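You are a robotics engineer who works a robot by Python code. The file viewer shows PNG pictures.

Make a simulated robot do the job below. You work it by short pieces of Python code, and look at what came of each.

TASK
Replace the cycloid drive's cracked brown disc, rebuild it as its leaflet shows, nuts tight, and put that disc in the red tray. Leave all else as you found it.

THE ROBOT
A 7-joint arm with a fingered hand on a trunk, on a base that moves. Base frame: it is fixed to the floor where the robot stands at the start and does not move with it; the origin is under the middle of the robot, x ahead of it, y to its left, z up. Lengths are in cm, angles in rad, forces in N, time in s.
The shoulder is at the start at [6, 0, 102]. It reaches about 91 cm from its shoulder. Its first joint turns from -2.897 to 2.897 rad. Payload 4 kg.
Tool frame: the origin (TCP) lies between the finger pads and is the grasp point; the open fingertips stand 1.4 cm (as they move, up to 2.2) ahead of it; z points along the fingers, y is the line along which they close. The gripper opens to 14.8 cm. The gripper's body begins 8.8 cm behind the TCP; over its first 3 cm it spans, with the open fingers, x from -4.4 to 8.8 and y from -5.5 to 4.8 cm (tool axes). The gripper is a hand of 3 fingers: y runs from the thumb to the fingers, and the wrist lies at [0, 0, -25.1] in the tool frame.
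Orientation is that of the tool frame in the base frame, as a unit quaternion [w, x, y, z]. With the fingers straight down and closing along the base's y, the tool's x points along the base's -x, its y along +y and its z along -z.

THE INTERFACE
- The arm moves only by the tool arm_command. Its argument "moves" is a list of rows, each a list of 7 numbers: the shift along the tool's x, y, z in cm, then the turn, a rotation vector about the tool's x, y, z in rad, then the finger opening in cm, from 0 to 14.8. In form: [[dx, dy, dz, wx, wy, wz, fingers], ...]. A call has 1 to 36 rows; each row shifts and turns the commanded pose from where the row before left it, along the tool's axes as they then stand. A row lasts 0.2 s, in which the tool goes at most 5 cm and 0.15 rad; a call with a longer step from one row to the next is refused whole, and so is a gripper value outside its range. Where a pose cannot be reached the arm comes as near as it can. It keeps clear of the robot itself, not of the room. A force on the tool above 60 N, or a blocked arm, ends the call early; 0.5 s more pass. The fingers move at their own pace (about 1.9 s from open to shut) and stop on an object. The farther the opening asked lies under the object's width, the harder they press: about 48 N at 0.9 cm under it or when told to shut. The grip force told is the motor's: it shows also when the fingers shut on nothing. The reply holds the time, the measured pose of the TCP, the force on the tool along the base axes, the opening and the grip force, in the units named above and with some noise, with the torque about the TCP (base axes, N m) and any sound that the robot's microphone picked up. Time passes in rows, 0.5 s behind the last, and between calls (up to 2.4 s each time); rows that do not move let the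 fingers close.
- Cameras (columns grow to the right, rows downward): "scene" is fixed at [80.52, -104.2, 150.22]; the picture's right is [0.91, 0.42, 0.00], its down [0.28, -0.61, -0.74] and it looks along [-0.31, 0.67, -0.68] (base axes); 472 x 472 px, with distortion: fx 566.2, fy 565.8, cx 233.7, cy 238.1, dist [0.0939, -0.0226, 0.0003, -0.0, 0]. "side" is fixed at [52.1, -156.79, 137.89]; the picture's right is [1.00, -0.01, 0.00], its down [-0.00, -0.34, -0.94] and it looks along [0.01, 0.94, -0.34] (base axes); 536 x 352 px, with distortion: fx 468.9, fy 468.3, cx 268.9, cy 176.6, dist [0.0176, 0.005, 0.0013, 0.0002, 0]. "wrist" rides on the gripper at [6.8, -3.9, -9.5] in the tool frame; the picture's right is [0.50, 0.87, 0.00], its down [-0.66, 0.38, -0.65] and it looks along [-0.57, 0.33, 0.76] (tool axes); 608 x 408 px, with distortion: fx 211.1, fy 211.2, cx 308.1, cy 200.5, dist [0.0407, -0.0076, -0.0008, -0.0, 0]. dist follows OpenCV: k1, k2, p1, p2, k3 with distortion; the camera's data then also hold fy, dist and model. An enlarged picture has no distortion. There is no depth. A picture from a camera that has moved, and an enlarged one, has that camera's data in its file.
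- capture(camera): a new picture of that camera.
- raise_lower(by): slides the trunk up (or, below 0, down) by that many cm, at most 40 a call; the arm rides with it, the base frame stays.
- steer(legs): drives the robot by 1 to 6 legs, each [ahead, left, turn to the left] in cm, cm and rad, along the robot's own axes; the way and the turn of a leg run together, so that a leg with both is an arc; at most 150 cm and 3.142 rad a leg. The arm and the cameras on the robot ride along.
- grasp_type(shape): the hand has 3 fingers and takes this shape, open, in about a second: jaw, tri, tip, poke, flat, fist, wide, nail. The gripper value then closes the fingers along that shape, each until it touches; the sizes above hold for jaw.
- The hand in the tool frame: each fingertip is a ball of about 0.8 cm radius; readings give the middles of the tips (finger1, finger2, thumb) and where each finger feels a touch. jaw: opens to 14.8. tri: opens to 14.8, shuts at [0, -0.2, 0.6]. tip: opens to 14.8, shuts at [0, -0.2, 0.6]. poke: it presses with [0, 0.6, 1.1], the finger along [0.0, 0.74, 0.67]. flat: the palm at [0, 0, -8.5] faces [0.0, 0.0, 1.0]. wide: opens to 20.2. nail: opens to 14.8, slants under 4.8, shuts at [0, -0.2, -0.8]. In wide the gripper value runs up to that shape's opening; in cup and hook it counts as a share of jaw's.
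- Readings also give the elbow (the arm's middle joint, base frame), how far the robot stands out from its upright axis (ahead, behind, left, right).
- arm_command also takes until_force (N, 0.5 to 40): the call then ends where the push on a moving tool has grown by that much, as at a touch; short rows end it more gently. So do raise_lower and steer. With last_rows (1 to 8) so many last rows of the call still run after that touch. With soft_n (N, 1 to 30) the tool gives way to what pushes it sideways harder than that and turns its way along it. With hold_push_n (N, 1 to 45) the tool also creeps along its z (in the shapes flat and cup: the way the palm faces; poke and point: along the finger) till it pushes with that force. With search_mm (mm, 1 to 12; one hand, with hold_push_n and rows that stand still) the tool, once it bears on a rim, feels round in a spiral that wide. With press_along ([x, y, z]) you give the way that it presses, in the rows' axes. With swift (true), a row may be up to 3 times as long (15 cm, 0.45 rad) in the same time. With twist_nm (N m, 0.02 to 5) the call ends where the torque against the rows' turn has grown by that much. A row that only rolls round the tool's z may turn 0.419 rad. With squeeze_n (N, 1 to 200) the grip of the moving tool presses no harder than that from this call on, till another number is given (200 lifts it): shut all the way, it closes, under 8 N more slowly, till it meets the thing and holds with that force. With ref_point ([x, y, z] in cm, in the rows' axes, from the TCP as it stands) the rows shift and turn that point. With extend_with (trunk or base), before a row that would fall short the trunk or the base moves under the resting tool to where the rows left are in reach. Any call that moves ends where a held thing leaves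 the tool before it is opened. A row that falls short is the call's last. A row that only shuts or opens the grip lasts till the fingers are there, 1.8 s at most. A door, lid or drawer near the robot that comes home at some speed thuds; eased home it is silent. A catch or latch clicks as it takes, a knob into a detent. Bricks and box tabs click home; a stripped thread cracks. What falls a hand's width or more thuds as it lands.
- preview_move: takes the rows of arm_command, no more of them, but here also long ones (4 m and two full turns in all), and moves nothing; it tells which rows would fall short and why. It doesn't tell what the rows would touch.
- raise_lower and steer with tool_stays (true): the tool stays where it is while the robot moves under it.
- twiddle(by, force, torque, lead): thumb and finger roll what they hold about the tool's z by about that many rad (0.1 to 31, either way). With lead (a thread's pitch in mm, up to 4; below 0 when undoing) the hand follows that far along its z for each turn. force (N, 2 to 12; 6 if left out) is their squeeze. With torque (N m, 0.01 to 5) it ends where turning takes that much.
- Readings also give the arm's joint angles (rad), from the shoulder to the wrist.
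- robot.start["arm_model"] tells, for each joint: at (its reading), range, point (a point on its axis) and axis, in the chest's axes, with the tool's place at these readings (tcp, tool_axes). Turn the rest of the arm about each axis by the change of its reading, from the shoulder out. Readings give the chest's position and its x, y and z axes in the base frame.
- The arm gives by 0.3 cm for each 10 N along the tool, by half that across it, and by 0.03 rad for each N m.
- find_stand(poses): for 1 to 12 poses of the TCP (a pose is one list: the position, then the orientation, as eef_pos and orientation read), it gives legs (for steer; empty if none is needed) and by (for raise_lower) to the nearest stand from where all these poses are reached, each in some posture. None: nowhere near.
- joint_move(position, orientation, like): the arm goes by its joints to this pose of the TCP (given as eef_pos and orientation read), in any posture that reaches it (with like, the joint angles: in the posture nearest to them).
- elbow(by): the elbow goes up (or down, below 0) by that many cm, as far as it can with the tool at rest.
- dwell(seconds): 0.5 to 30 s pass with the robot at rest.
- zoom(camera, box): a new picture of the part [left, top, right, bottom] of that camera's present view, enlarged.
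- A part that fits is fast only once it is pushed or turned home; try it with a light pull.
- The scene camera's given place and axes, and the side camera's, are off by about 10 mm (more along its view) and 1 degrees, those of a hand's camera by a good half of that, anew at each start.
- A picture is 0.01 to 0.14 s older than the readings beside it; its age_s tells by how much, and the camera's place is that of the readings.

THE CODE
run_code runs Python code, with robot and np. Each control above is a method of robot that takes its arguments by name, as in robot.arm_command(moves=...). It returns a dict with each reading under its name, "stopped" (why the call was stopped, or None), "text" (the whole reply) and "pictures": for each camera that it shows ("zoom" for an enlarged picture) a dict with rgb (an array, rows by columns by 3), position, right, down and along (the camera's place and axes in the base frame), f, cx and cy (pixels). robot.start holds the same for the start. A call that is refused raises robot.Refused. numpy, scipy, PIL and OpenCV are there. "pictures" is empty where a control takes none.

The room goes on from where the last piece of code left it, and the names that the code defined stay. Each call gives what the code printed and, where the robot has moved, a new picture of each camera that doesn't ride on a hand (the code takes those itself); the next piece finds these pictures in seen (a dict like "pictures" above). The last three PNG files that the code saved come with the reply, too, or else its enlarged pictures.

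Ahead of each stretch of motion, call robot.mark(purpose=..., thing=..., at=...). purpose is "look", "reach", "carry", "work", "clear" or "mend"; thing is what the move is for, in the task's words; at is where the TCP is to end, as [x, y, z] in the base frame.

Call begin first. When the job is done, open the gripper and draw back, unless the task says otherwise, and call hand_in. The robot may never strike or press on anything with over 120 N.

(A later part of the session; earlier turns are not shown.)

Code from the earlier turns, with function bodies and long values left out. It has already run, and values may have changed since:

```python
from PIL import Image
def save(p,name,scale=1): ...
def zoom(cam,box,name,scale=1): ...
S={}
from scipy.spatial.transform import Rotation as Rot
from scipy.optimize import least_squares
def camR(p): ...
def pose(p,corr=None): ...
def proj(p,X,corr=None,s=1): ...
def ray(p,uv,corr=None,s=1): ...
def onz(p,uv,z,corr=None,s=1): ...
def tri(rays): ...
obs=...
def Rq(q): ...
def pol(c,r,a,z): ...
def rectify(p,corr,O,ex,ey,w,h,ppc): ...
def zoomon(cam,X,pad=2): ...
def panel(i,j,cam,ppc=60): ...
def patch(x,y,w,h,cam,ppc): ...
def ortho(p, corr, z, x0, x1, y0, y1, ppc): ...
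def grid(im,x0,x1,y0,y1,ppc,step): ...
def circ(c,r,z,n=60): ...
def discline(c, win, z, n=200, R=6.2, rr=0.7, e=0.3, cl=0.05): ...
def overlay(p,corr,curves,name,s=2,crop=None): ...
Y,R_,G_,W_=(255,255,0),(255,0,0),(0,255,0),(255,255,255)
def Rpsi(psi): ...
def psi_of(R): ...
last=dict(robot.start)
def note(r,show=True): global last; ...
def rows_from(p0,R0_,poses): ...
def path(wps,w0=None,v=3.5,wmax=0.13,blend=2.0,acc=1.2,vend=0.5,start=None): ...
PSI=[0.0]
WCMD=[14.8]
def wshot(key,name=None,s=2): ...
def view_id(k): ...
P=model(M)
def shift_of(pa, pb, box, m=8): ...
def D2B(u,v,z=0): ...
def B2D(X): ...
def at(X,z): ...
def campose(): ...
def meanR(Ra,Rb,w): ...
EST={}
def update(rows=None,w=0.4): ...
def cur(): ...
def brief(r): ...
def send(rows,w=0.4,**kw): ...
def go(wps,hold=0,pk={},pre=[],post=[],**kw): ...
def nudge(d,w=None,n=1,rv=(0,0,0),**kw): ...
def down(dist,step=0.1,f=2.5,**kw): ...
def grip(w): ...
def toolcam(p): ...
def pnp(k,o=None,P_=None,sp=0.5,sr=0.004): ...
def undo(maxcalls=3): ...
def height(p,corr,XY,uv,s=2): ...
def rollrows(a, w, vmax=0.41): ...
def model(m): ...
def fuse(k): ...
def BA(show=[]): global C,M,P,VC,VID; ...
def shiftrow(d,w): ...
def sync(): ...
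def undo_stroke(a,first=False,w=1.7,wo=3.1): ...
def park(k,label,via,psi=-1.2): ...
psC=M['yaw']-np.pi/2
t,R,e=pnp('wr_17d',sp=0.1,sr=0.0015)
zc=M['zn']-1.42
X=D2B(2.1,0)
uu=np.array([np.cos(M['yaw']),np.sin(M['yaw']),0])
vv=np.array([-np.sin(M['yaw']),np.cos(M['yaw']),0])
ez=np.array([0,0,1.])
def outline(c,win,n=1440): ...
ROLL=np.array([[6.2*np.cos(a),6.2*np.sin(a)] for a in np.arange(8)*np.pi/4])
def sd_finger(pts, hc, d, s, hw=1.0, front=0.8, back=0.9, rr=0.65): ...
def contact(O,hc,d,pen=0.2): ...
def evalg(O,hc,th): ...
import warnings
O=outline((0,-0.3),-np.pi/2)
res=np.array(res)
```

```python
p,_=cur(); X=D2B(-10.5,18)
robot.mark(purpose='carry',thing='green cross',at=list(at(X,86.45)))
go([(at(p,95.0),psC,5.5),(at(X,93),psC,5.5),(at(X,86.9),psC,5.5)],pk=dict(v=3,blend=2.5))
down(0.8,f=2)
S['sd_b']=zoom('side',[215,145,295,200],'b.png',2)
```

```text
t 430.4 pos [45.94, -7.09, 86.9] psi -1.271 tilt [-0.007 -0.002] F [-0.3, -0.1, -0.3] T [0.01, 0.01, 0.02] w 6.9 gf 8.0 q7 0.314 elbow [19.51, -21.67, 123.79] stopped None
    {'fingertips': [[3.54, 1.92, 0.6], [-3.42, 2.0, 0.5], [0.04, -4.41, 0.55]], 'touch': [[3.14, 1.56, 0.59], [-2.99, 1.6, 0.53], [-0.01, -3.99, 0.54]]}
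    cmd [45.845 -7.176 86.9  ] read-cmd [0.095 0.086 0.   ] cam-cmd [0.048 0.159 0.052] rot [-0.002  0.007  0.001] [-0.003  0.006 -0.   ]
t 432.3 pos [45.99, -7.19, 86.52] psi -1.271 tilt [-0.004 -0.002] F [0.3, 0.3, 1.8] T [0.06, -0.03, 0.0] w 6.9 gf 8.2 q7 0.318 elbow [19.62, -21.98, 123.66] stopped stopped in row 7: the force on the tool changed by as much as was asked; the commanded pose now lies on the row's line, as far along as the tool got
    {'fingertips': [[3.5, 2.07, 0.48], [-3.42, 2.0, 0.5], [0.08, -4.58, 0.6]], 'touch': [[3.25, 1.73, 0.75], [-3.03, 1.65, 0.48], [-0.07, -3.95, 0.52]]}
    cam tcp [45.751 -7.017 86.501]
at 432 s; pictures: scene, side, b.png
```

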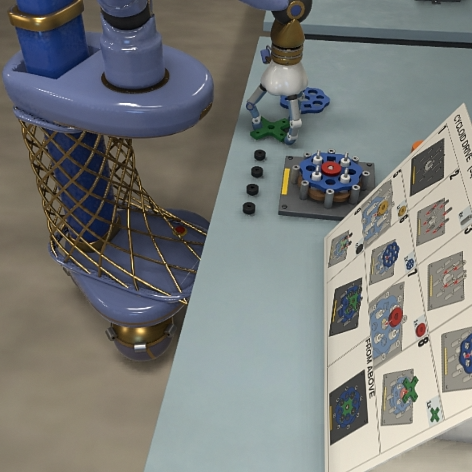

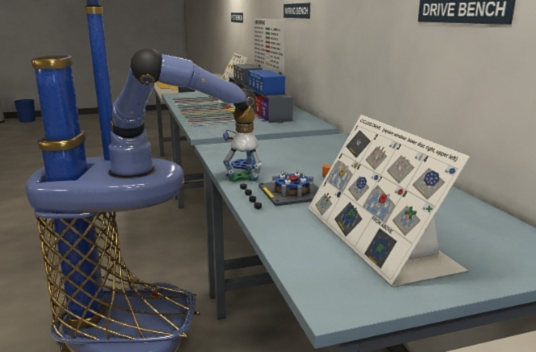

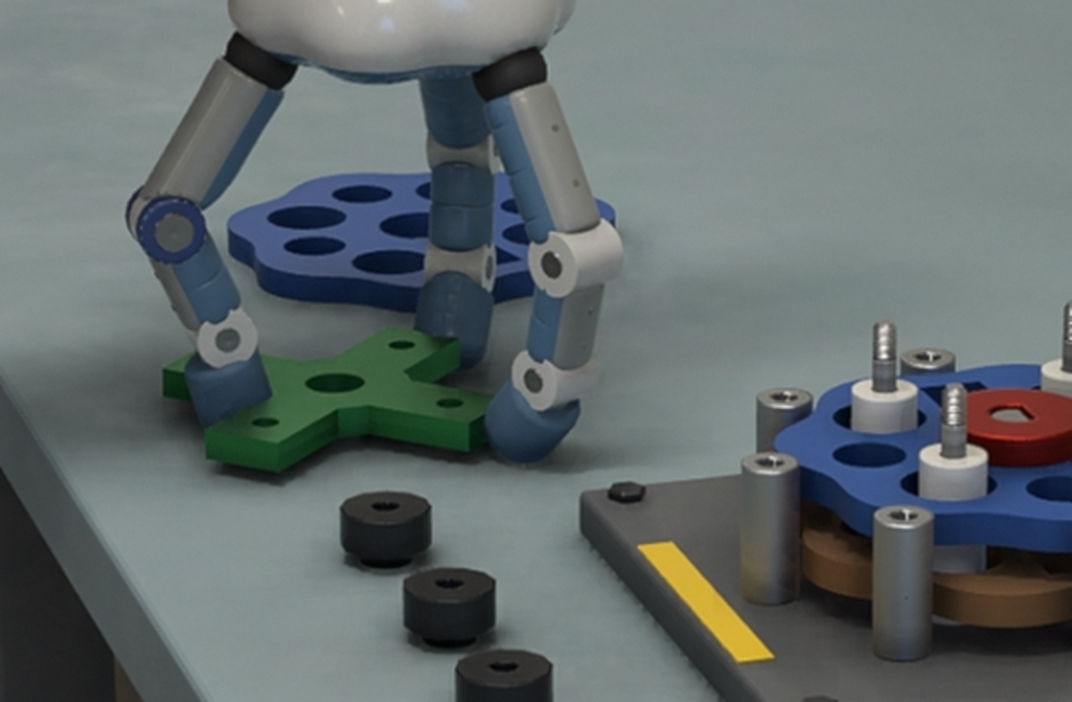

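```python
p,_=cur(); CROSS=dict(tcp=p.copy(),psi=PSI[0])
robot.mark(purpose='clear',thing='green cross',at=list(at(p,90)))
send(grip(8.6))
psU=M['yaw']+np.radians(-67.5-30); X=D2B(-0.48,1.42)
robot.mark(purpose='reach',thing='upper blue disc with the red cam',at=list(at(X,89.8)))
rows,K=path([(at(p,89.5),psC,0),(at(D2B(-8.5,15),95.3),psC,0),(at(X,95.3),psU,0),(at(X,93.3),psU,0)],v=3.0,blend=2)
for i,r_ in enumerate(rows): r_[6]=8.6 if i<3 else 13.6
send(rows)
S['wr_20d']=zoom('wrist',[190,75,430,265],'a.png',2)
S['sc_20']=zoom('scene',[240,90,330,180],'b.png',2)
S['sd_20']=zoom('side',[245,130,335,200],'c.png',2)
for k in ['As','Bs','Cs','Ds','R1','R2','R3','R4','R5','R6','R7','R8']: print(k,proj(S['wr_20d'],P[k],C[2],2))
```

```text
t 433.5 pos [45.99, -7.2, 86.52] psi -1.271 tilt [-0.007 -0.002] F [0.15, -0.33, 0.71] T [0.02, -0.01, -0.01] w 8.75 gf 0.0 q7 0.318 elbow [19.62, -21.98, 123.66] stopped None
    {'fingertips': [[4.68, 2.75, 0.44], [-4.34, 2.67, 0.58], [-0.04, -5.19, 0.63]], 'touch': [[4.69, 2.98, 1.47], None, None]}
    cmd [45.871 -7.103 86.51 ] read-cmd [ 0.119 -0.097  0.01 ] cam-cmd [-0.116  0.075 -0.017] rot [-0.001  0.003  0.001] [-0.001  0.001 -0.001]
t 436.4 pos [60.15, -20.24, 93.36] psi -1.402 tilt [-0.001 -0.002] F [0.0, 0.1, -0.4] T [-0.01, -0.03, 0.02] w 13.58 gf 0.1 q7 -0.059 elbow [27.55, -20.59, 117.77] stopped None
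    {'fingertips': [[6.61, 3.8, 0.58], [-6.63, 3.85, 0.65], [0.0, -7.63, 0.68]]}
    cmd [ 60.301 -20.073  93.3  ] read-cmd [-0.151 -0.167  0.06 ] cam-cmd [-0.112 -0.045 -0.112] rot [-0.002  0.001  0.001] [-0.    -0.001 -0.001]
As [[478.644 363.549]]
Bs [[809.824 477.309]]
Cs [[388.071 612.582]]
Ds [[664.97  686.205]]
R1 [[215.029 337.57 ]]
R2 [[285.34  563.557]]
R3 [[479.32  678.772]]
R4 [[702.332 676.935]]
R5 [[891.764 558.605]]
R6 [[953.387 331.642]]
R7 [[760.6  102.75]]
R8 [[399.158 105.601]]
at 436 s; pictures: scene, side, a.png, b.png, c.png
```

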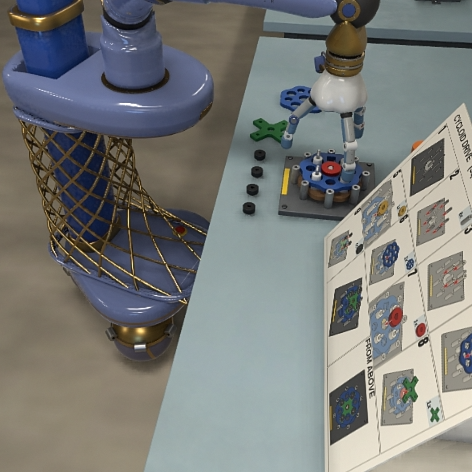

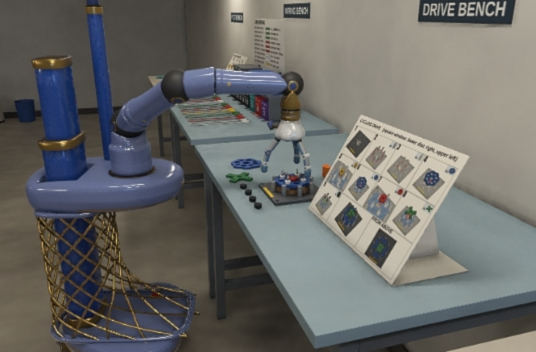

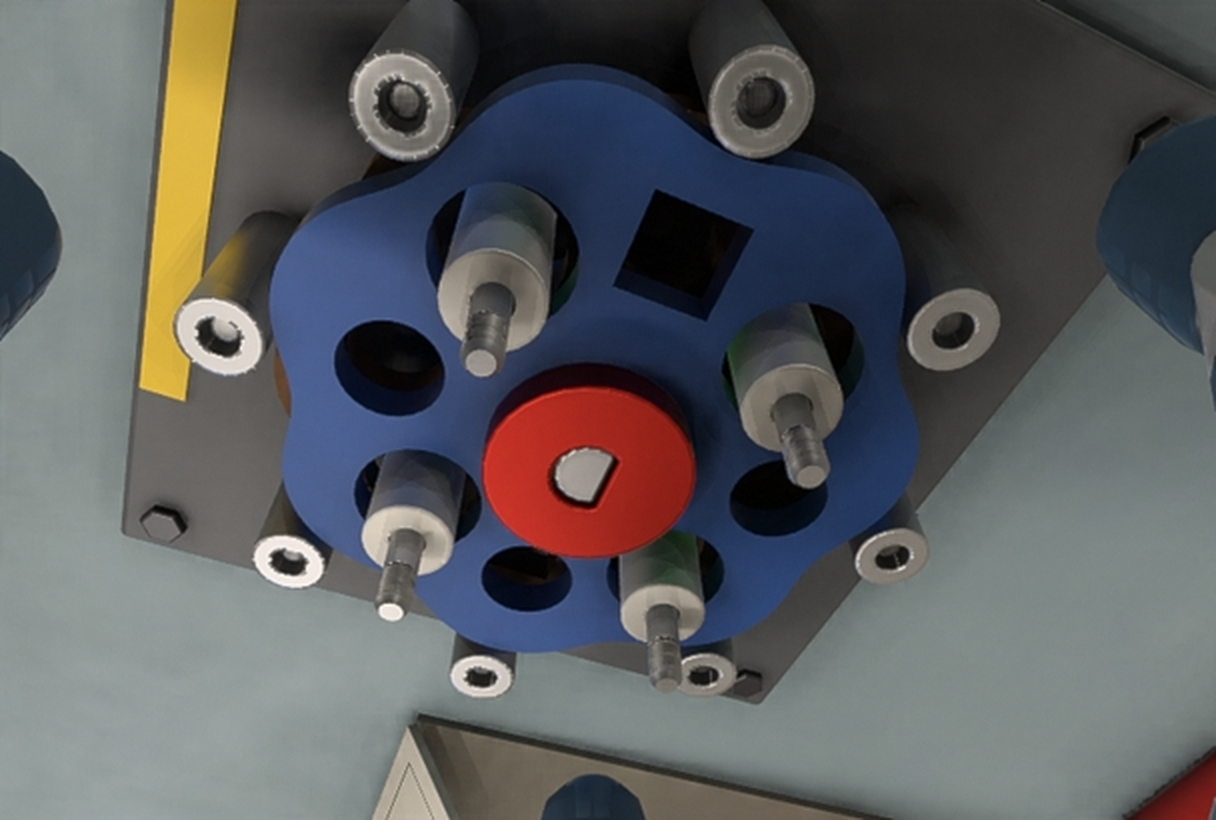

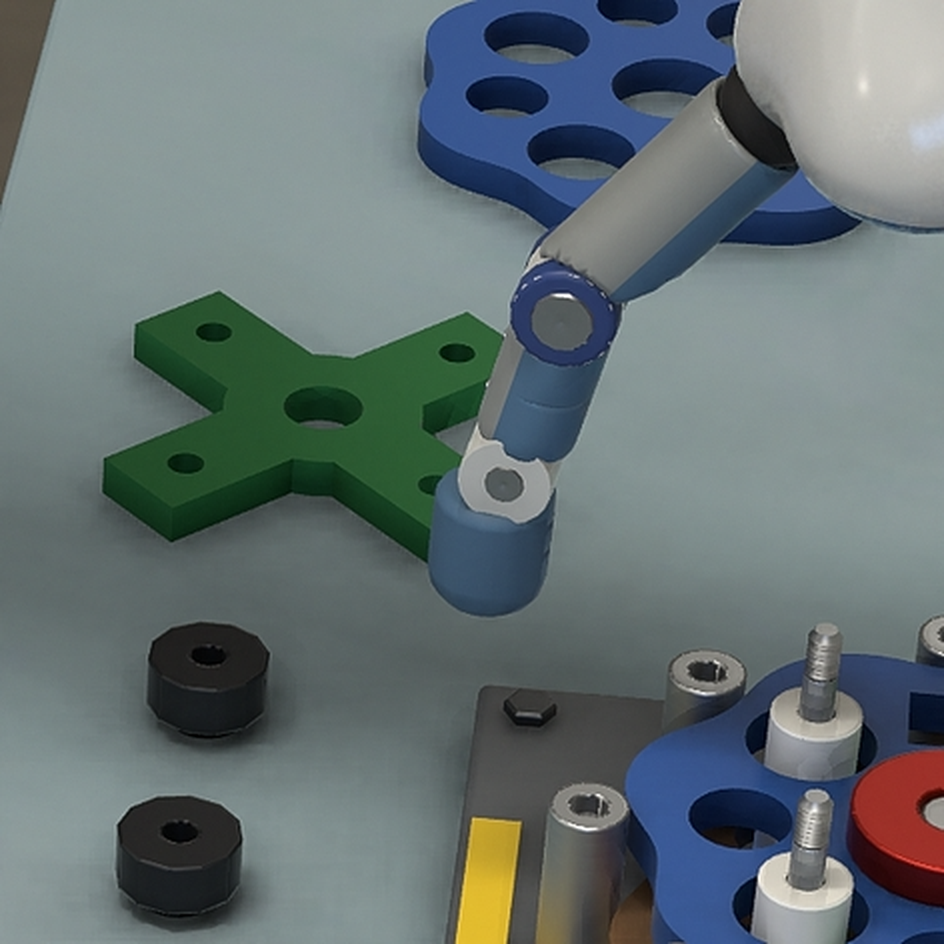

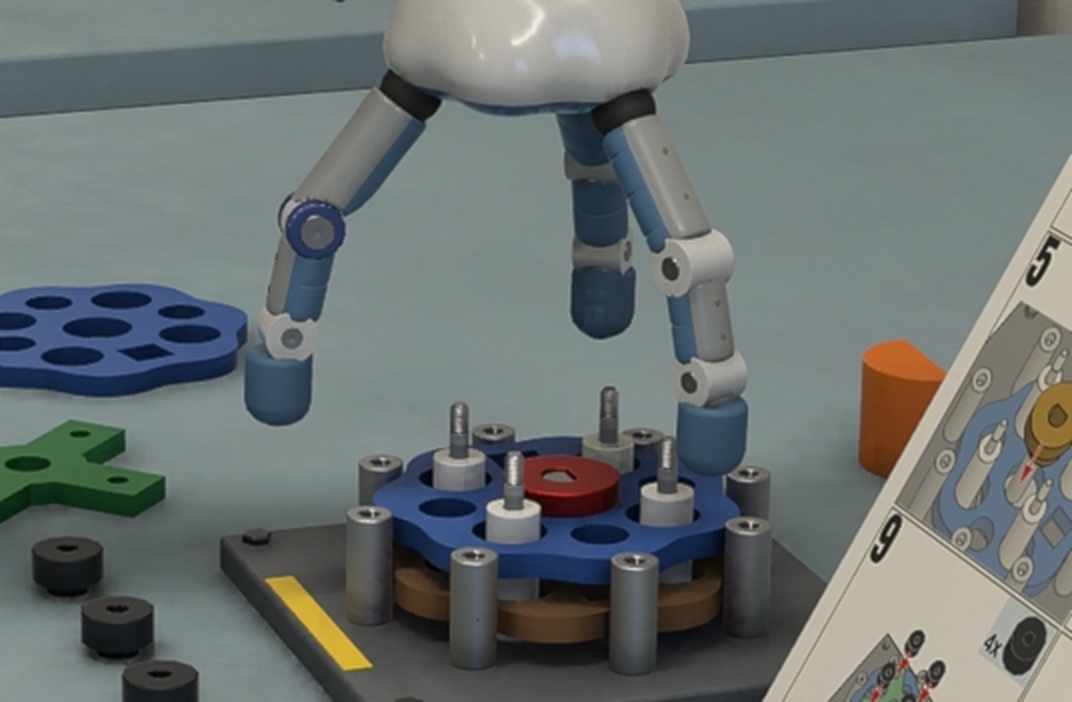

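```python
obs['wr_20d']=dict(As=(481,362),Bs=(811,476),Cs=(391,611),Ds=(666,685),R1=(219,335),R2=(289,561),R3=(482,676),R5=(892,556),R6=(953,329),R7=(761,100),R8=(402,104),b2=(163,524)); fuse('wr_20d')
def pnpcorr(k,o=None,sp=0.15,sr=0.0015):
    o=o or obs[k]; ks=list(o); X=np.array([P[a] for a in ks]); U=np.array([o[a] for a in ks],float)
    sg=np.array([3.0 if a[0]=='R' else 1.0 for a in ks])[:,None]
    r=least_squares(lambda v: np.r_[((proj(S[k],X,C[2]+v,2)-U)/sg).ravel(),v[:3]/sp,v[3:]/sr],np.zeros(6),loss='soft_l1',f_scale=2)
    return C[2]+r.x
def samepose(p,ref):
    p=dict(p)
    for a in ('position','right','down','along'): p[a]=ref[a]
    return p
def hand_from(p,corr):
    Rc,t=pose(p,corr); Rt,tt=pose(toolcam(p),C[2]); R=Rc@Rt.T; return t-R@tt,R
cor=pnpcorr('wr_20d'); print(hand_from(S['wr_20d'],cor)[0],EST['p'])
S['wr_20c']=samepose(zoom('wrist',[290,160,360,215],'t.png'),S['wr_20d'])
def uvortho(p,corr,z,u0,u1,v0,v1,ppc):
    return rectify(p,corr,D2B(u1,v1,z),-vv,-uu,v1-v0,u1-u0,ppc)
uu=np.array([np.cos(M['yaw']),np.sin(M['yaw']),0]); vv=np.array([-np.sin(M['yaw']),np.cos(M['yaw']),0])
zT=M['zr']-4.6; print('table',zT)
im=uvortho(S['wr_20c'],cor,zT+5.2,-2.2,2.2,-2.2,2.2,200); im=grid(im,-2.2,2.2,-2.2,2.2,200,0.5); Image.fromarray(im).save('a.png')
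def discmodel(c,win,z):
    cur_=[discline(c,win,z,300,cl=0.1),circ(c,1.3,z)]
    for k in range(4): cur_.append(circ(pol(c,3.5,win+np.pi/4+k*np.pi/2,0),1.15,z))
    for k in range(1,4): cur_.append(circ(pol(c,3.6,win+k*np.pi/2,0),0.9,z))
    d=np.array([np.cos(win),np.sin(win),0]); l=np.array([-d[1],d[0],0]); o=np.array([c[0],c[1],z])+3.5*d
    cs=[o+0.8*(a*d+b*l) for a,b in [(1,1),(-1,1),(-1,-1),(1,-1),(1,1)]]
    cur_.append(np.vstack([np.linspace(cs[i],cs[i+1],12) for i in range(4)]))
    return cur_
cu=[(x,G_) for x in discmodel(D2B(0,0.3),M['yaw']+np.pi/2,zT+4.4)]+[(circ(D2B(0,0),1.8,zT+5.2),Y)]+[(circ(P[k],0.8,zT+5.3),Y) for k in 'ABCD']+[(circ(P['R%d'%i],0.7,zT+4.6),R_) for i in range(1,9)]
overlay(S['wr_20d'],cor,cu,'b.png')
```

```text
[ 60.161 -20.124  93.247] [ 60.248 -20.116  93.29 ]
table 84.93868581272783
at 436 s; pictures: t.png, a.png, b.png
```

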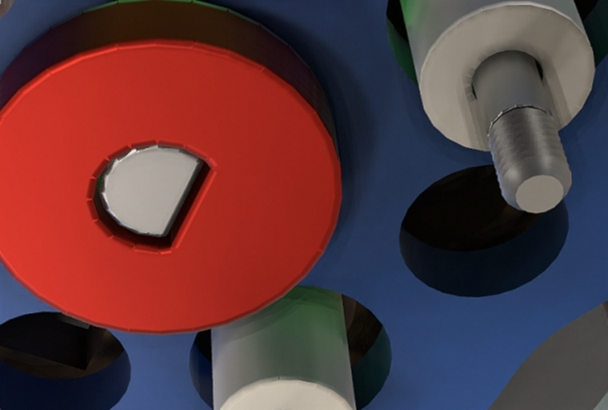

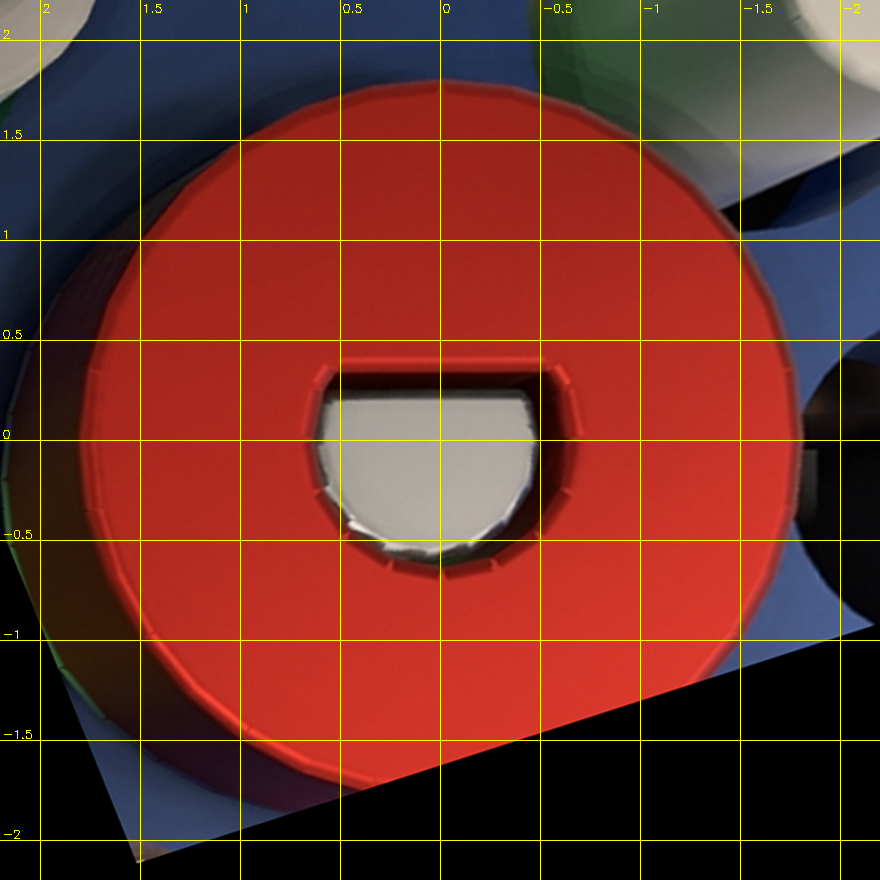

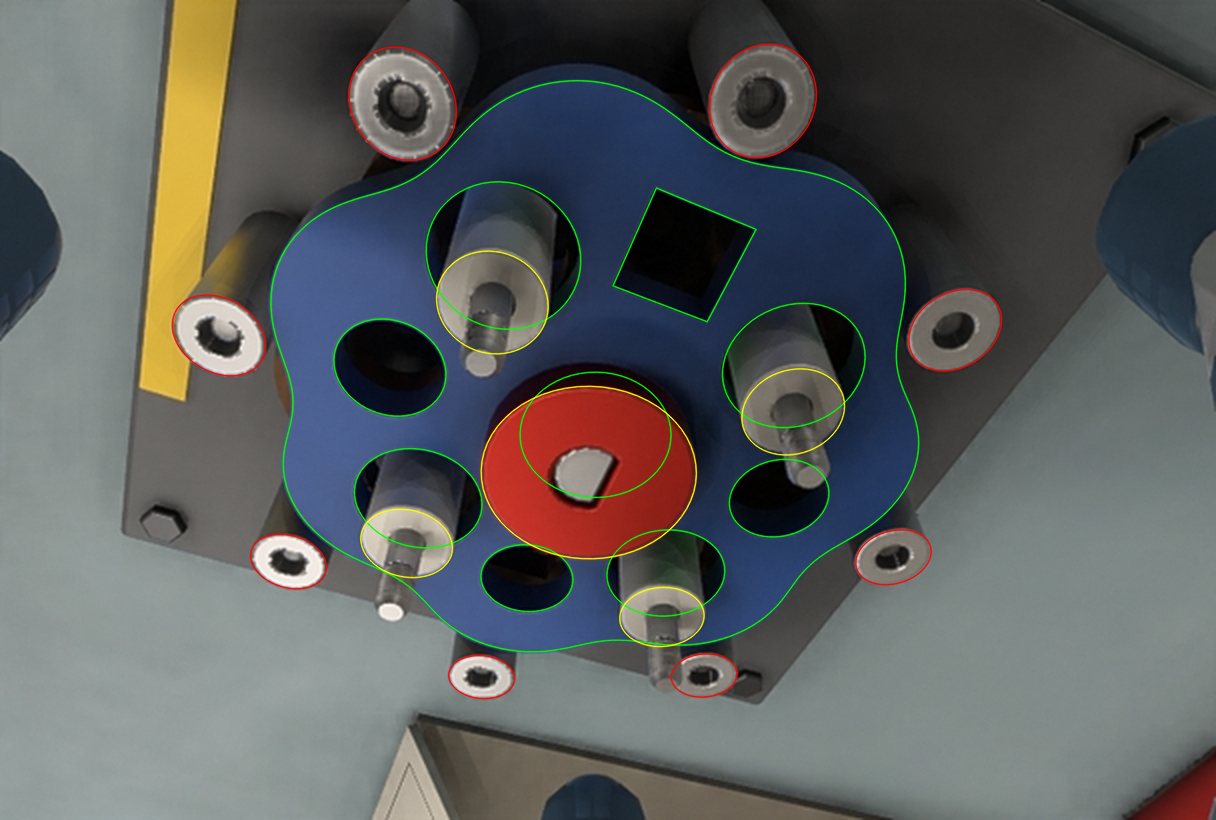

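```python
EST['p']=hand_from(S['wr_20d'],cor)[0]
X=D2B(-0.48,1.42)
go([(at(X,91.8),psU,13.6),(at(X,89.85),psU,13.6)],pk=dict(v=0.8,blend=0.6,vend=0.3),until_force=3)
assert not last['stopped']
S['wr_21d']=zoom('wrist',[130,40,490,320],'a.png',2)
```

```text
t 438.3 pos [60.31, -20.11, 89.95] psi -1.402 tilt [ 0.002 -0.001] F [-0.3, -1.3, -0.3] T [0.0, 0.0, -0.01] w 13.58 gf 0.0 q7 -0.037 elbow [27.92, -21.46, 116.59] stopped None
    {'fingertips': [[6.61, 3.8, 0.58], [-6.63, 3.85, 0.65], [0.0, -7.63, 0.68]]}
    cmd [ 60.301 -20.073  89.85 ] read-cmd [ 0.009 -0.037  0.1  ] cam-cmd [0.052 0.108 0.022] rot [-0.001 -0.002  0.001] [ 0.    -0.001 -0.001]
at 438 s; pictures: scene, side, a.png
```

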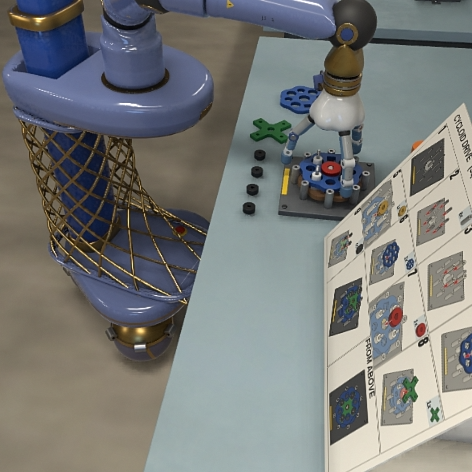

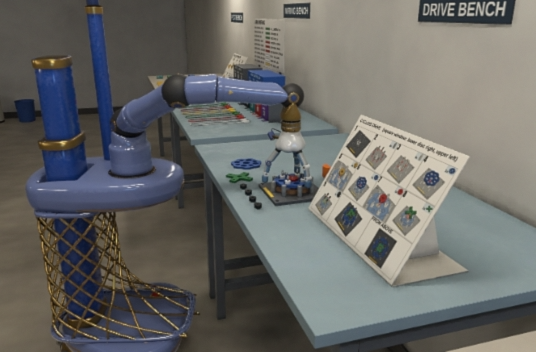

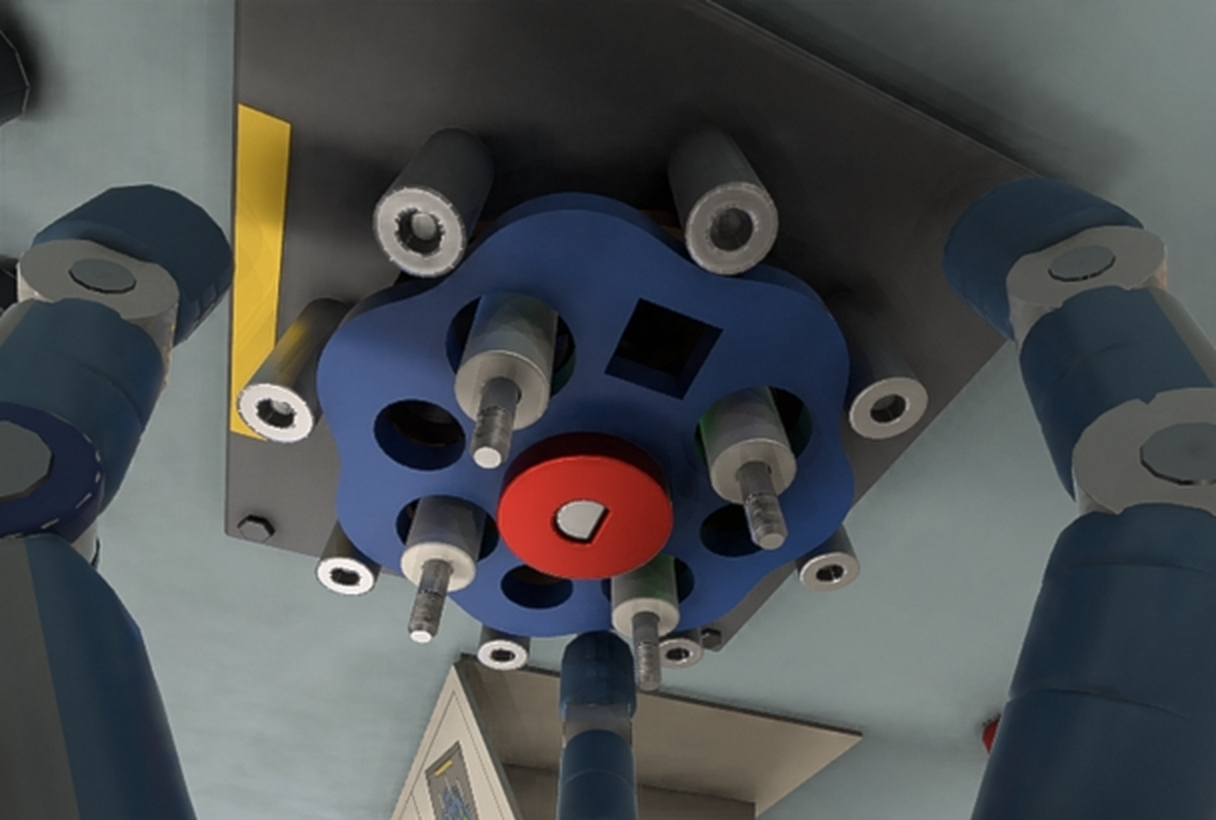

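```python
send(grip(11.4)*3,squeeze_n=6)
send(grip(8.0)*3,squeeze_n=8)
S['wr_22d']=zoom('wrist',[150,60,470,310],'a.png',2)
S['sd_b']=zoom('side',[250,150,330,203],'b.png',2)
```

```text
t 440.4 pos [60.34, -20.13, 89.92] psi -1.402 tilt [ 0.002 -0.001] F [0.7, -0.58, -0.02] T [0.03, 0.05, 0.04] w 11.35 gf 0.0 q7 -0.037 elbow [27.92, -21.46, 116.59] stopped None
    {'fingertips': [[5.72, 3.29, 0.63], [-5.78, 3.39, 0.58], [-0.03, -6.53, 0.63]], 'touch': [None, [-5.45, 2.95, 0.55], None]}
    cmd [ 60.313 -20.059  89.874] read-cmd [ 0.027 -0.071  0.046] cam-cmd [ 0.065  0.071 -0.034] rot [-0.001 -0.001  0.001] [ 0.001 -0.001 -0.   ]
t 441.4 pos [60.44, -20.07, 89.85] psi -1.402 tilt [ 0.002 -0.001] F [1.03, -0.63, 0.18] T [0.04, -0.02, 0.0] w 10.51 gf 8.4 q7 -0.037 elbow [27.92, -21.46, 116.59] stopped None
    {'fingertips': [[4.78, 2.77, 0.6], [-5.72, 3.37, 0.6], [-0.01, -5.94, 0.61]], 'touch': [[4.25, 2.49, 0.59], [-5.42, 2.97, 0.64], [-0.2, -5.2, 0.61]]}
    cmd [ 60.331 -20.059  89.877] read-cmd [ 0.109 -0.011 -0.027] cam-cmd [ 0.078  0.079 -0.034] rot [-0.001 -0.001  0.001] [ 0.001 -0.001 -0.001]
at 441 s; pictures: scene, side, a.png, b.png
```

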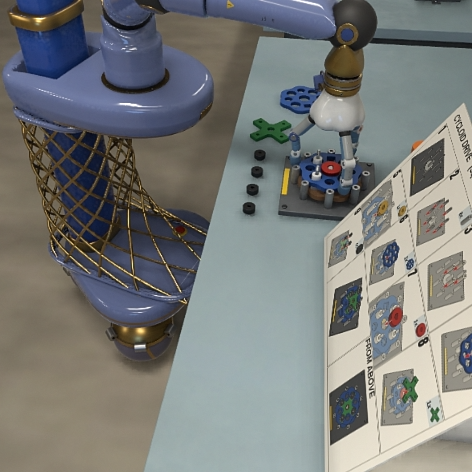

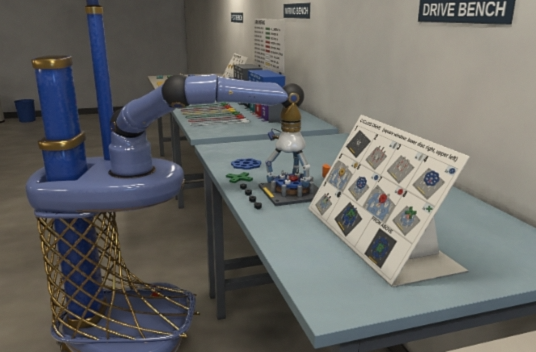

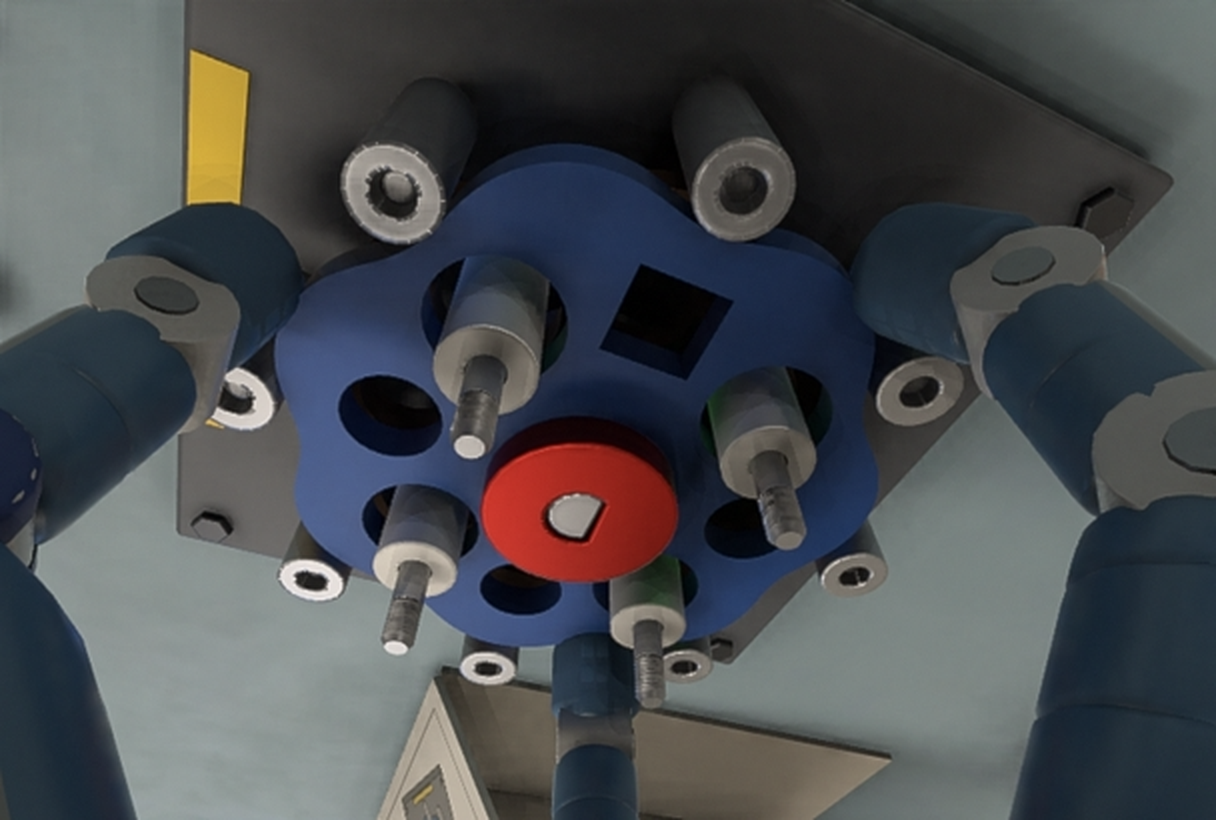

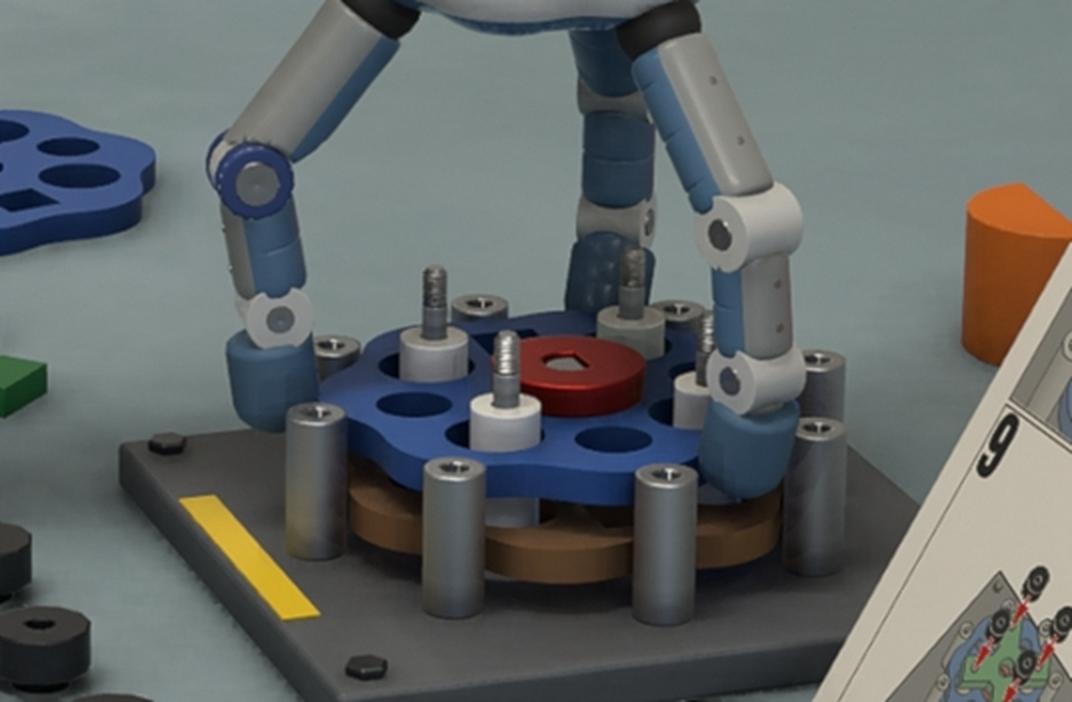

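```python
from scipy.ndimage import map_coordinates, gaussian_filter
def grads(p):
    if '_g' not in p or p['_gid']!=id(p['rgb']):
        im=np.sqrt(p['rgb'].astype(float)+4)*16
        p['_g']=[(gaussian_filter(im[...,c],0.8,order=(0,1)),gaussian_filter(im[...,c],0.8,order=(1,0))) for c in range(3)]; p['_gid']=id(p['rgb'])
    return p['_g']
def edges(p,u,nrm,k,thr=3):
    ts=np.arange(-k,k+.01,0.25); Q=u[:,None,:]+ts[None,:,None]*nrm[:,None,:]; co=[Q[...,1],Q[...,0]]
    a=0;b=0
    for gx,gy in grads(p):
        X_=map_coordinates(gx,co,order=1,mode='constant'); Y_=map_coordinates(gy,co,order=1,mode='constant')
        a=a+(X_*nrm[:,0:1]+Y_*nrm[:,1:2])**2; b=b+(-X_*nrm[:,1:2]+Y_*nrm[:,0:1])**2
    g=np.sqrt(a); ok=(g[:,1:-1]>=g[:,:-2])&(g[:,1:-1]>=g[:,2:])&(g[:,1:-1]>thr)&(b[:,1:-1]<0.15*a[:,1:-1])
    sc=np.where(ok,np.minimum(g[:,1:-1],12)*np.exp(-0.5*(ts[1:-1]/(0.7*k))**2),0); i=sc.argmax(1); v=sc.max(1)>0
    r=np.arange(len(u)); g0,g1,g2=g[r,i],g[r,i+1],g[r,i+2]
    t=ts[i+1]+0.25*0.5*(g0-g2)/np.minimum(g0-2*g1+g2,-1e-9)
    return u+t[:,None]*nrm,v
def efit(fn,x0,views,prior=None,ks=(5,3,2,1.5),ret=False):
    """fn(x)->list of 3D curves; views: list of (picture, corr or function of x)"""
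    x=np.array(x0,float); x0=x.copy()
    for k in ks:
        T=[]
        for p,c in views:
            cc=c(x) if callable(c) else c; U=[];N=[]
            for cv in fn(x):
                u=proj(p,cv,cc); t=np.gradient(u,axis=0); t/=np.linalg.norm(t,axis=1,keepdims=True)+1e-9; U.append(u); N.append(np.c_[-t[:,1],t[:,0]])
            U=np.vstack(U);N=np.vstack(N); E,v=edges(p,U,N,k); T.append((E,N,v))
        def res(x):
            X=np.vstack(fn(x)); o=[]
            for (p,c),(E,N,v) in zip(views,T):
                o.append(((proj(p,X[v],c(x) if callable(c) else c)-E[v])*N[v]).sum(1))
            if prior is not None: o.append((x-x0)/np.array(prior))
            return np.concatenate(o)
        r=least_squares(res,x,loss='cauchy',f_scale=max(0.3,k/5),x_scale='jac'); x=r.x
    print('   efit n=%d/%d med=%.2f'%(sum(t[2].sum() for t in T),sum(len(t[2]) for t in T),np.median(np.abs(r.fun))),x)
    return x
def xf(curves,t,rv):
    Rm=Rot.from_rotvec(rv).as_matrix(); return [c@Rm.T+t for c in curves]
DISC=discmodel((0,0),0,0)
def Dhole(r,f,z,n=30):
    a0=np.arccos(f/r); a=np.linspace(a0+0.1,2*np.pi-a0-0.1,n); h=np.sqrt(r*r-f*f)-0.06
    return [np.c_[r*np.cos(a),r*np.sin(a),np.full(n,z)],np.c_[np.full(n,f),np.linspace(-h,h,n),np.full(n,z)]]
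def disc_uv(x): return xf(xf(DISC,0,[0,0,M['yaw']+x[3]]),D2B(x[0],x[1],zT+x[2]),[x[4],x[5],0] if len(x)>4 else [0,0,0])
def drive_curves():
    cu=[circ(P['R%d'%i],0.7,zT+4.57,30) for i in range(1,9)]+[circ(P[k],0.8,zT+5.28,36) for k in 'ABCD']
    return cu
obs['wr_22d']=dict(As=(470,445),Bs=(788,541),Cs=(396,647),Ds=(652,701),R2=(311,580),R3=(488,668),R5=(853,576),R6=(920,391),R7=(743,187),R8=(393,193),b2=(211,526),b3=(1104,211)); fuse('wr_22d')
cor=pnpcorr('wr_22d'); print(hand_from(S['wr_22d'],cor)[0],EST['p'],B2D(hand_from(S['wr_22d'],cor)[0]))
x=efit(disc_uv,[0,0.3,4.4,np.pi/2],[(S['wr_22d'],cor)])
overlay(S['wr_22d'],cor,[(c_,G_) for c_ in disc_uv(x)]+[(c_,R_) for c_ in drive_curves()],'a.png')
```

```text
[ 60.426 -20.074  89.856] [ 60.369 -20.045  89.865] [-0.36   1.382]
   efit n=577/828 med=0.35 [-0.094  0.365  4.452  1.554]
at 441 s; pictures: a.png
```

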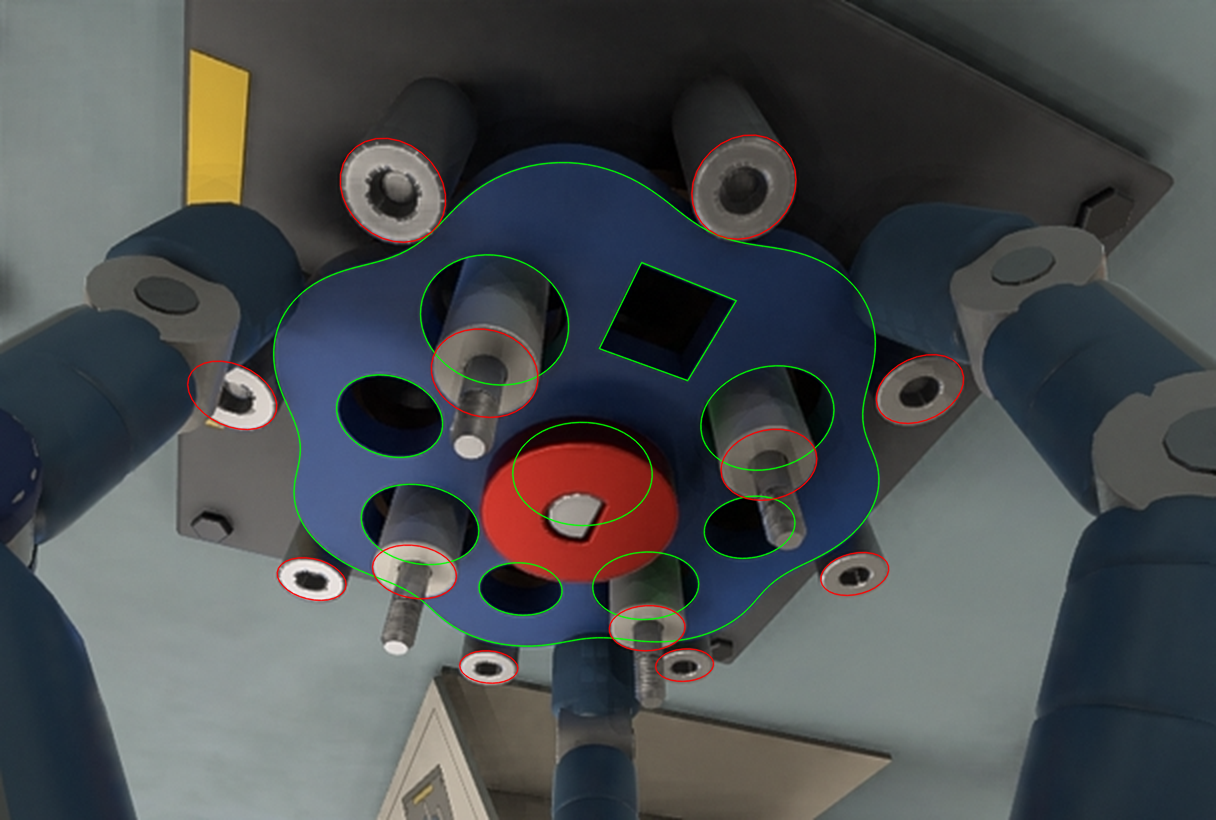

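```python
def row(d=(0,0,0),rz=0,w=None,rv=None):
    R=EST['R']; rv=np.array([0,0,rz]) if rv is None else np.array(rv,float)
    return [[*map(float,R.T@np.array(d,float)),*map(float,R.T@rv),float(WCMD[0] if w is None else w)]]
XU=D2B(3,20.5)
robot.mark(purpose='carry',thing='upper blue disc with the red cam',at=list(at(XU+(-0.36*uu+1.1*vv),86.45)))
send(row(0.11*uu-0.10*vv+0.03*ez,0.017)+row(0.12*ez)*4+row(0.2*ez)*3,until_force=4)
S['wr_23d']=zoom('wrist',[150,60,470,310],'a.png',2)
S['sd_b']=zoom('side',[250,150,330,203],'b.png',2)
```

```text
t 443.4 pos [60.55, -20.3, 90.97] psi -1.394 tilt [0. 0.] F [-0.2, -0.2, -1.3] T [0.03, 0.02, 0.03] w 10.38 gf 8.0 q7 -0.056 elbow [27.65, -21.2, 116.86] stopped None
    {'fingertips': [[4.78, 2.77, 0.6], [-5.71, 3.21, 0.71], [-0.01, -5.94, 0.61]], 'touch': [[4.29, 2.4, 0.64], [-5.32, 3.02, 0.64], [-0.18, -5.29, 0.69]]}
    cmd [ 60.503 -20.109  90.975] read-cmd [ 0.047 -0.191 -0.005] cam-cmd [ 0.072 -0.029 -0.046] rot [ 0.     0.001 -0.008] [ 0.001  0.    -0.007]
at 443 s; pictures: scene, side, a.png, b.png
```

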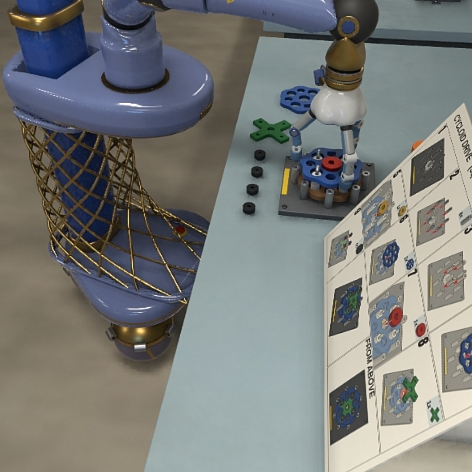

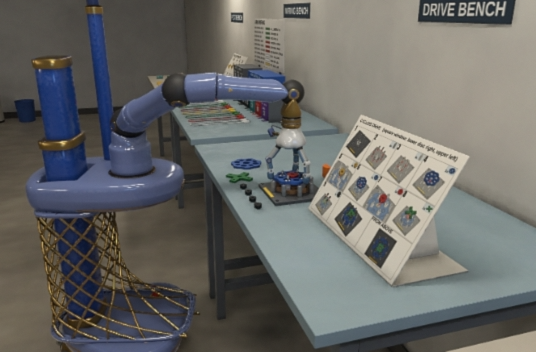

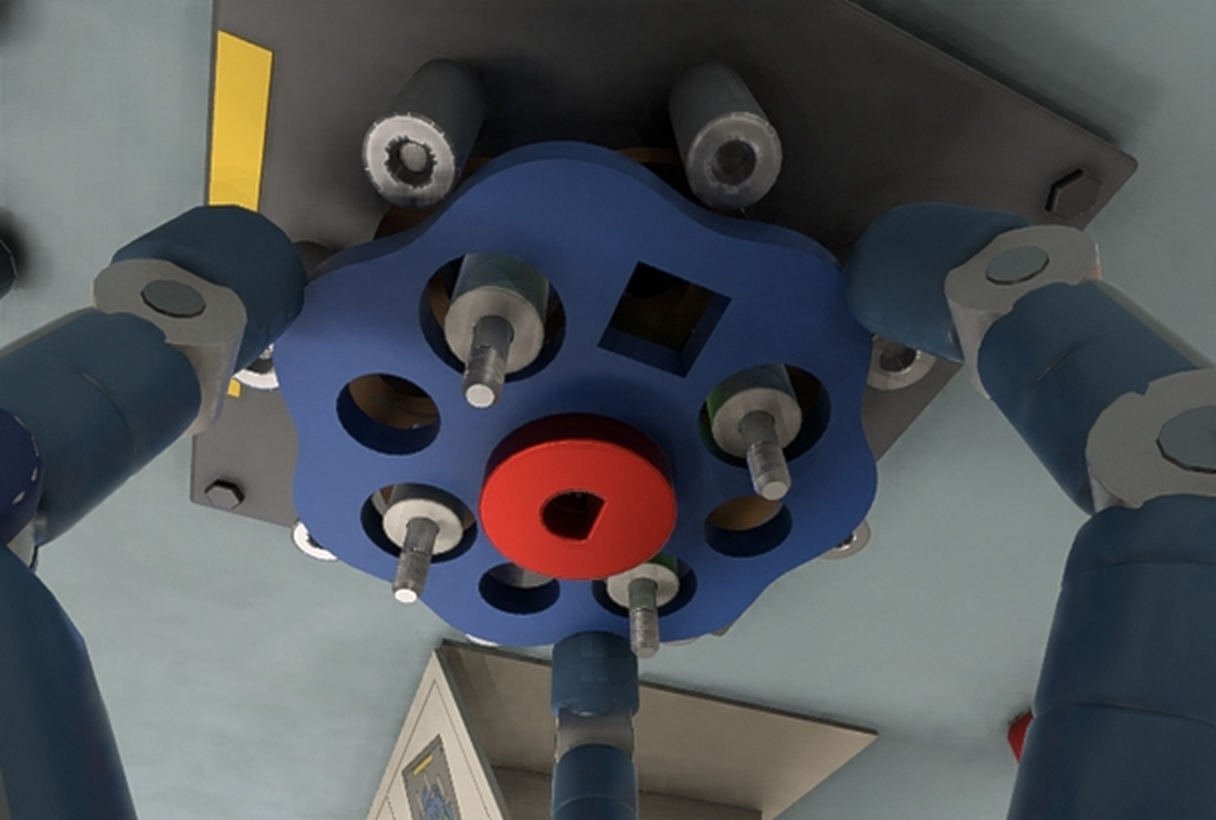

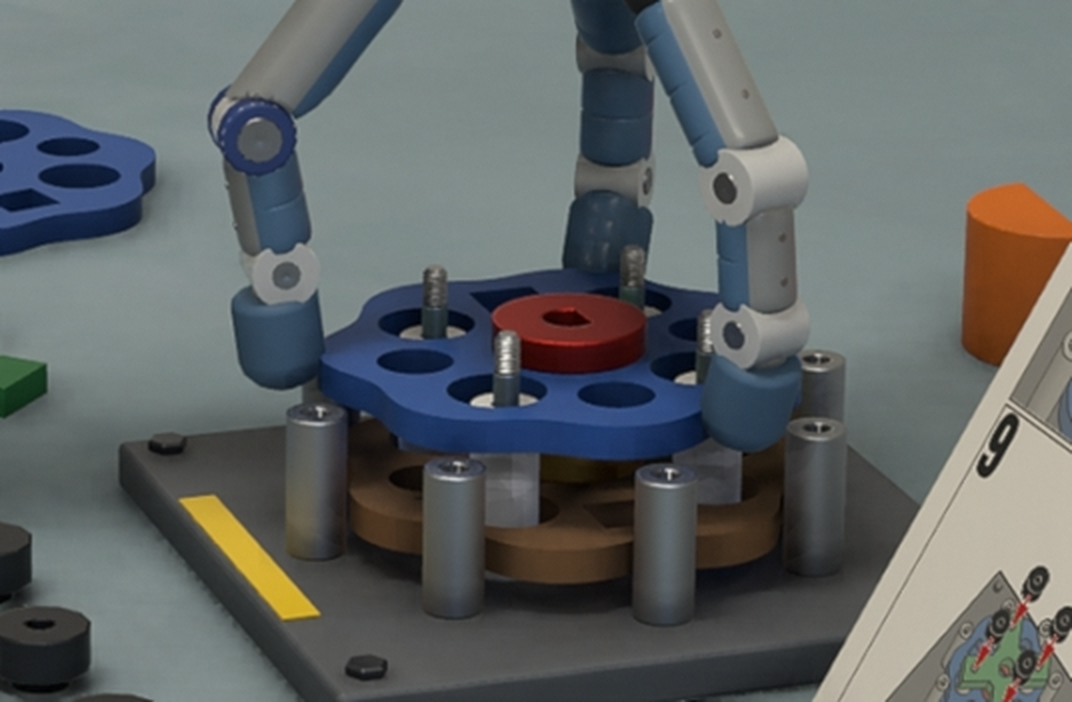

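```python
p,_=cur(); X=XU+(-0.36*uu+1.1*vv); ps=PSI[0]
send(row(0.25*ez)*3+row(0.45*ez)*5,until_force=4)
assert not last['stopped']
p,_=cur()
go([(at(p,95.0),ps,8),(at(X,94.0),ps,8),(at(X,86.9),ps,8)],pk=dict(v=2.5,blend=2.0,acc=0.8),hold=3)
S['wr_24d']=zoom('wrist',[150,60,470,310],'a.png',1.5)
down(0.8,f=2)
S['sc_b']=zoom('scene',[272,125,380,233],'b.png',2)
```

```text
t 445.5 pos [60.57, -20.2, 94.12] psi -1.394 tilt [0. 0.] F [0.0, 0.9, -1.0] T [0.03, 0.0, 0.0] w 10.34 gf 8.7 q7 -0.079 elbow [27.96, -20.4, 117.74] stopped None
    {'fingertips': [[4.78, 2.77, 0.6], [-5.71, 3.21, 0.71], [-0.01, -5.94, 0.61]], 'touch': [[4.37, 2.41, 0.62], [-5.31, 3.02, 0.62], [-0.12, -5.34, 0.62]]}
    cmd [ 60.527 -20.153  93.964] read-cmd [ 0.043 -0.047  0.156] cam-cmd [-0.074  0.02  -0.038] rot [-0.     0.001 -0.005] [ 0.    -0.001 -0.007]
t 449.4 pos [57.26, 0.13, 86.81] psi -1.385 tilt [0.001 0.002] F [0.27, 0.07, -1.29] T [-0.02, -0.01, -0.03] w 10.44 gf 7.3 q7 0.45 elbow [30.02, -16.28, 119.55] stopped None
    {'fingertips': [[4.78, 2.77, 0.6], [-5.71, 3.21, 0.71], [-0.01, -5.94, 0.61]], 'touch': [[4.3, 2.52, 0.62], [-5.48, 2.99, 0.55], [-0.17, -5.25, 0.61]]}
    cmd [57.344  0.131 86.9  ] read-cmd [-0.084 -0.001 -0.09 ] cam-cmd [-0.089  0.024  0.127] rot [ 0.002 -0.001  0.004] [ 0.001 -0.001  0.004]
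t 451.1 pos [57.42, 0.1, 86.55] psi -1.385 tilt [0.001 0.002] F [-0.9, -0.7, 0.3] T [0.06, -0.03, 0.0] w 10.45 gf 7.9 q7 0.452 elbow [30.21, -16.47, 119.18] stopped stopped in row 6: the force on the tool changed by as much as was asked; the commanded pose now lies on the row's line, as far along as the tool got
    {'fingertips': [[4.78, 2.77, 0.6], [-5.78, 3.24, 0.5], [-0.01, -5.94, 0.61]], 'touch': [[4.36, 2.57, 0.86], [-5.27, 3.06, 0.66], [-0.2, -5.26, 0.64]]}
    cam tcp [57.357  0.125 86.478]
at 451 s; pictures: scene, side, a.png, b.png
```

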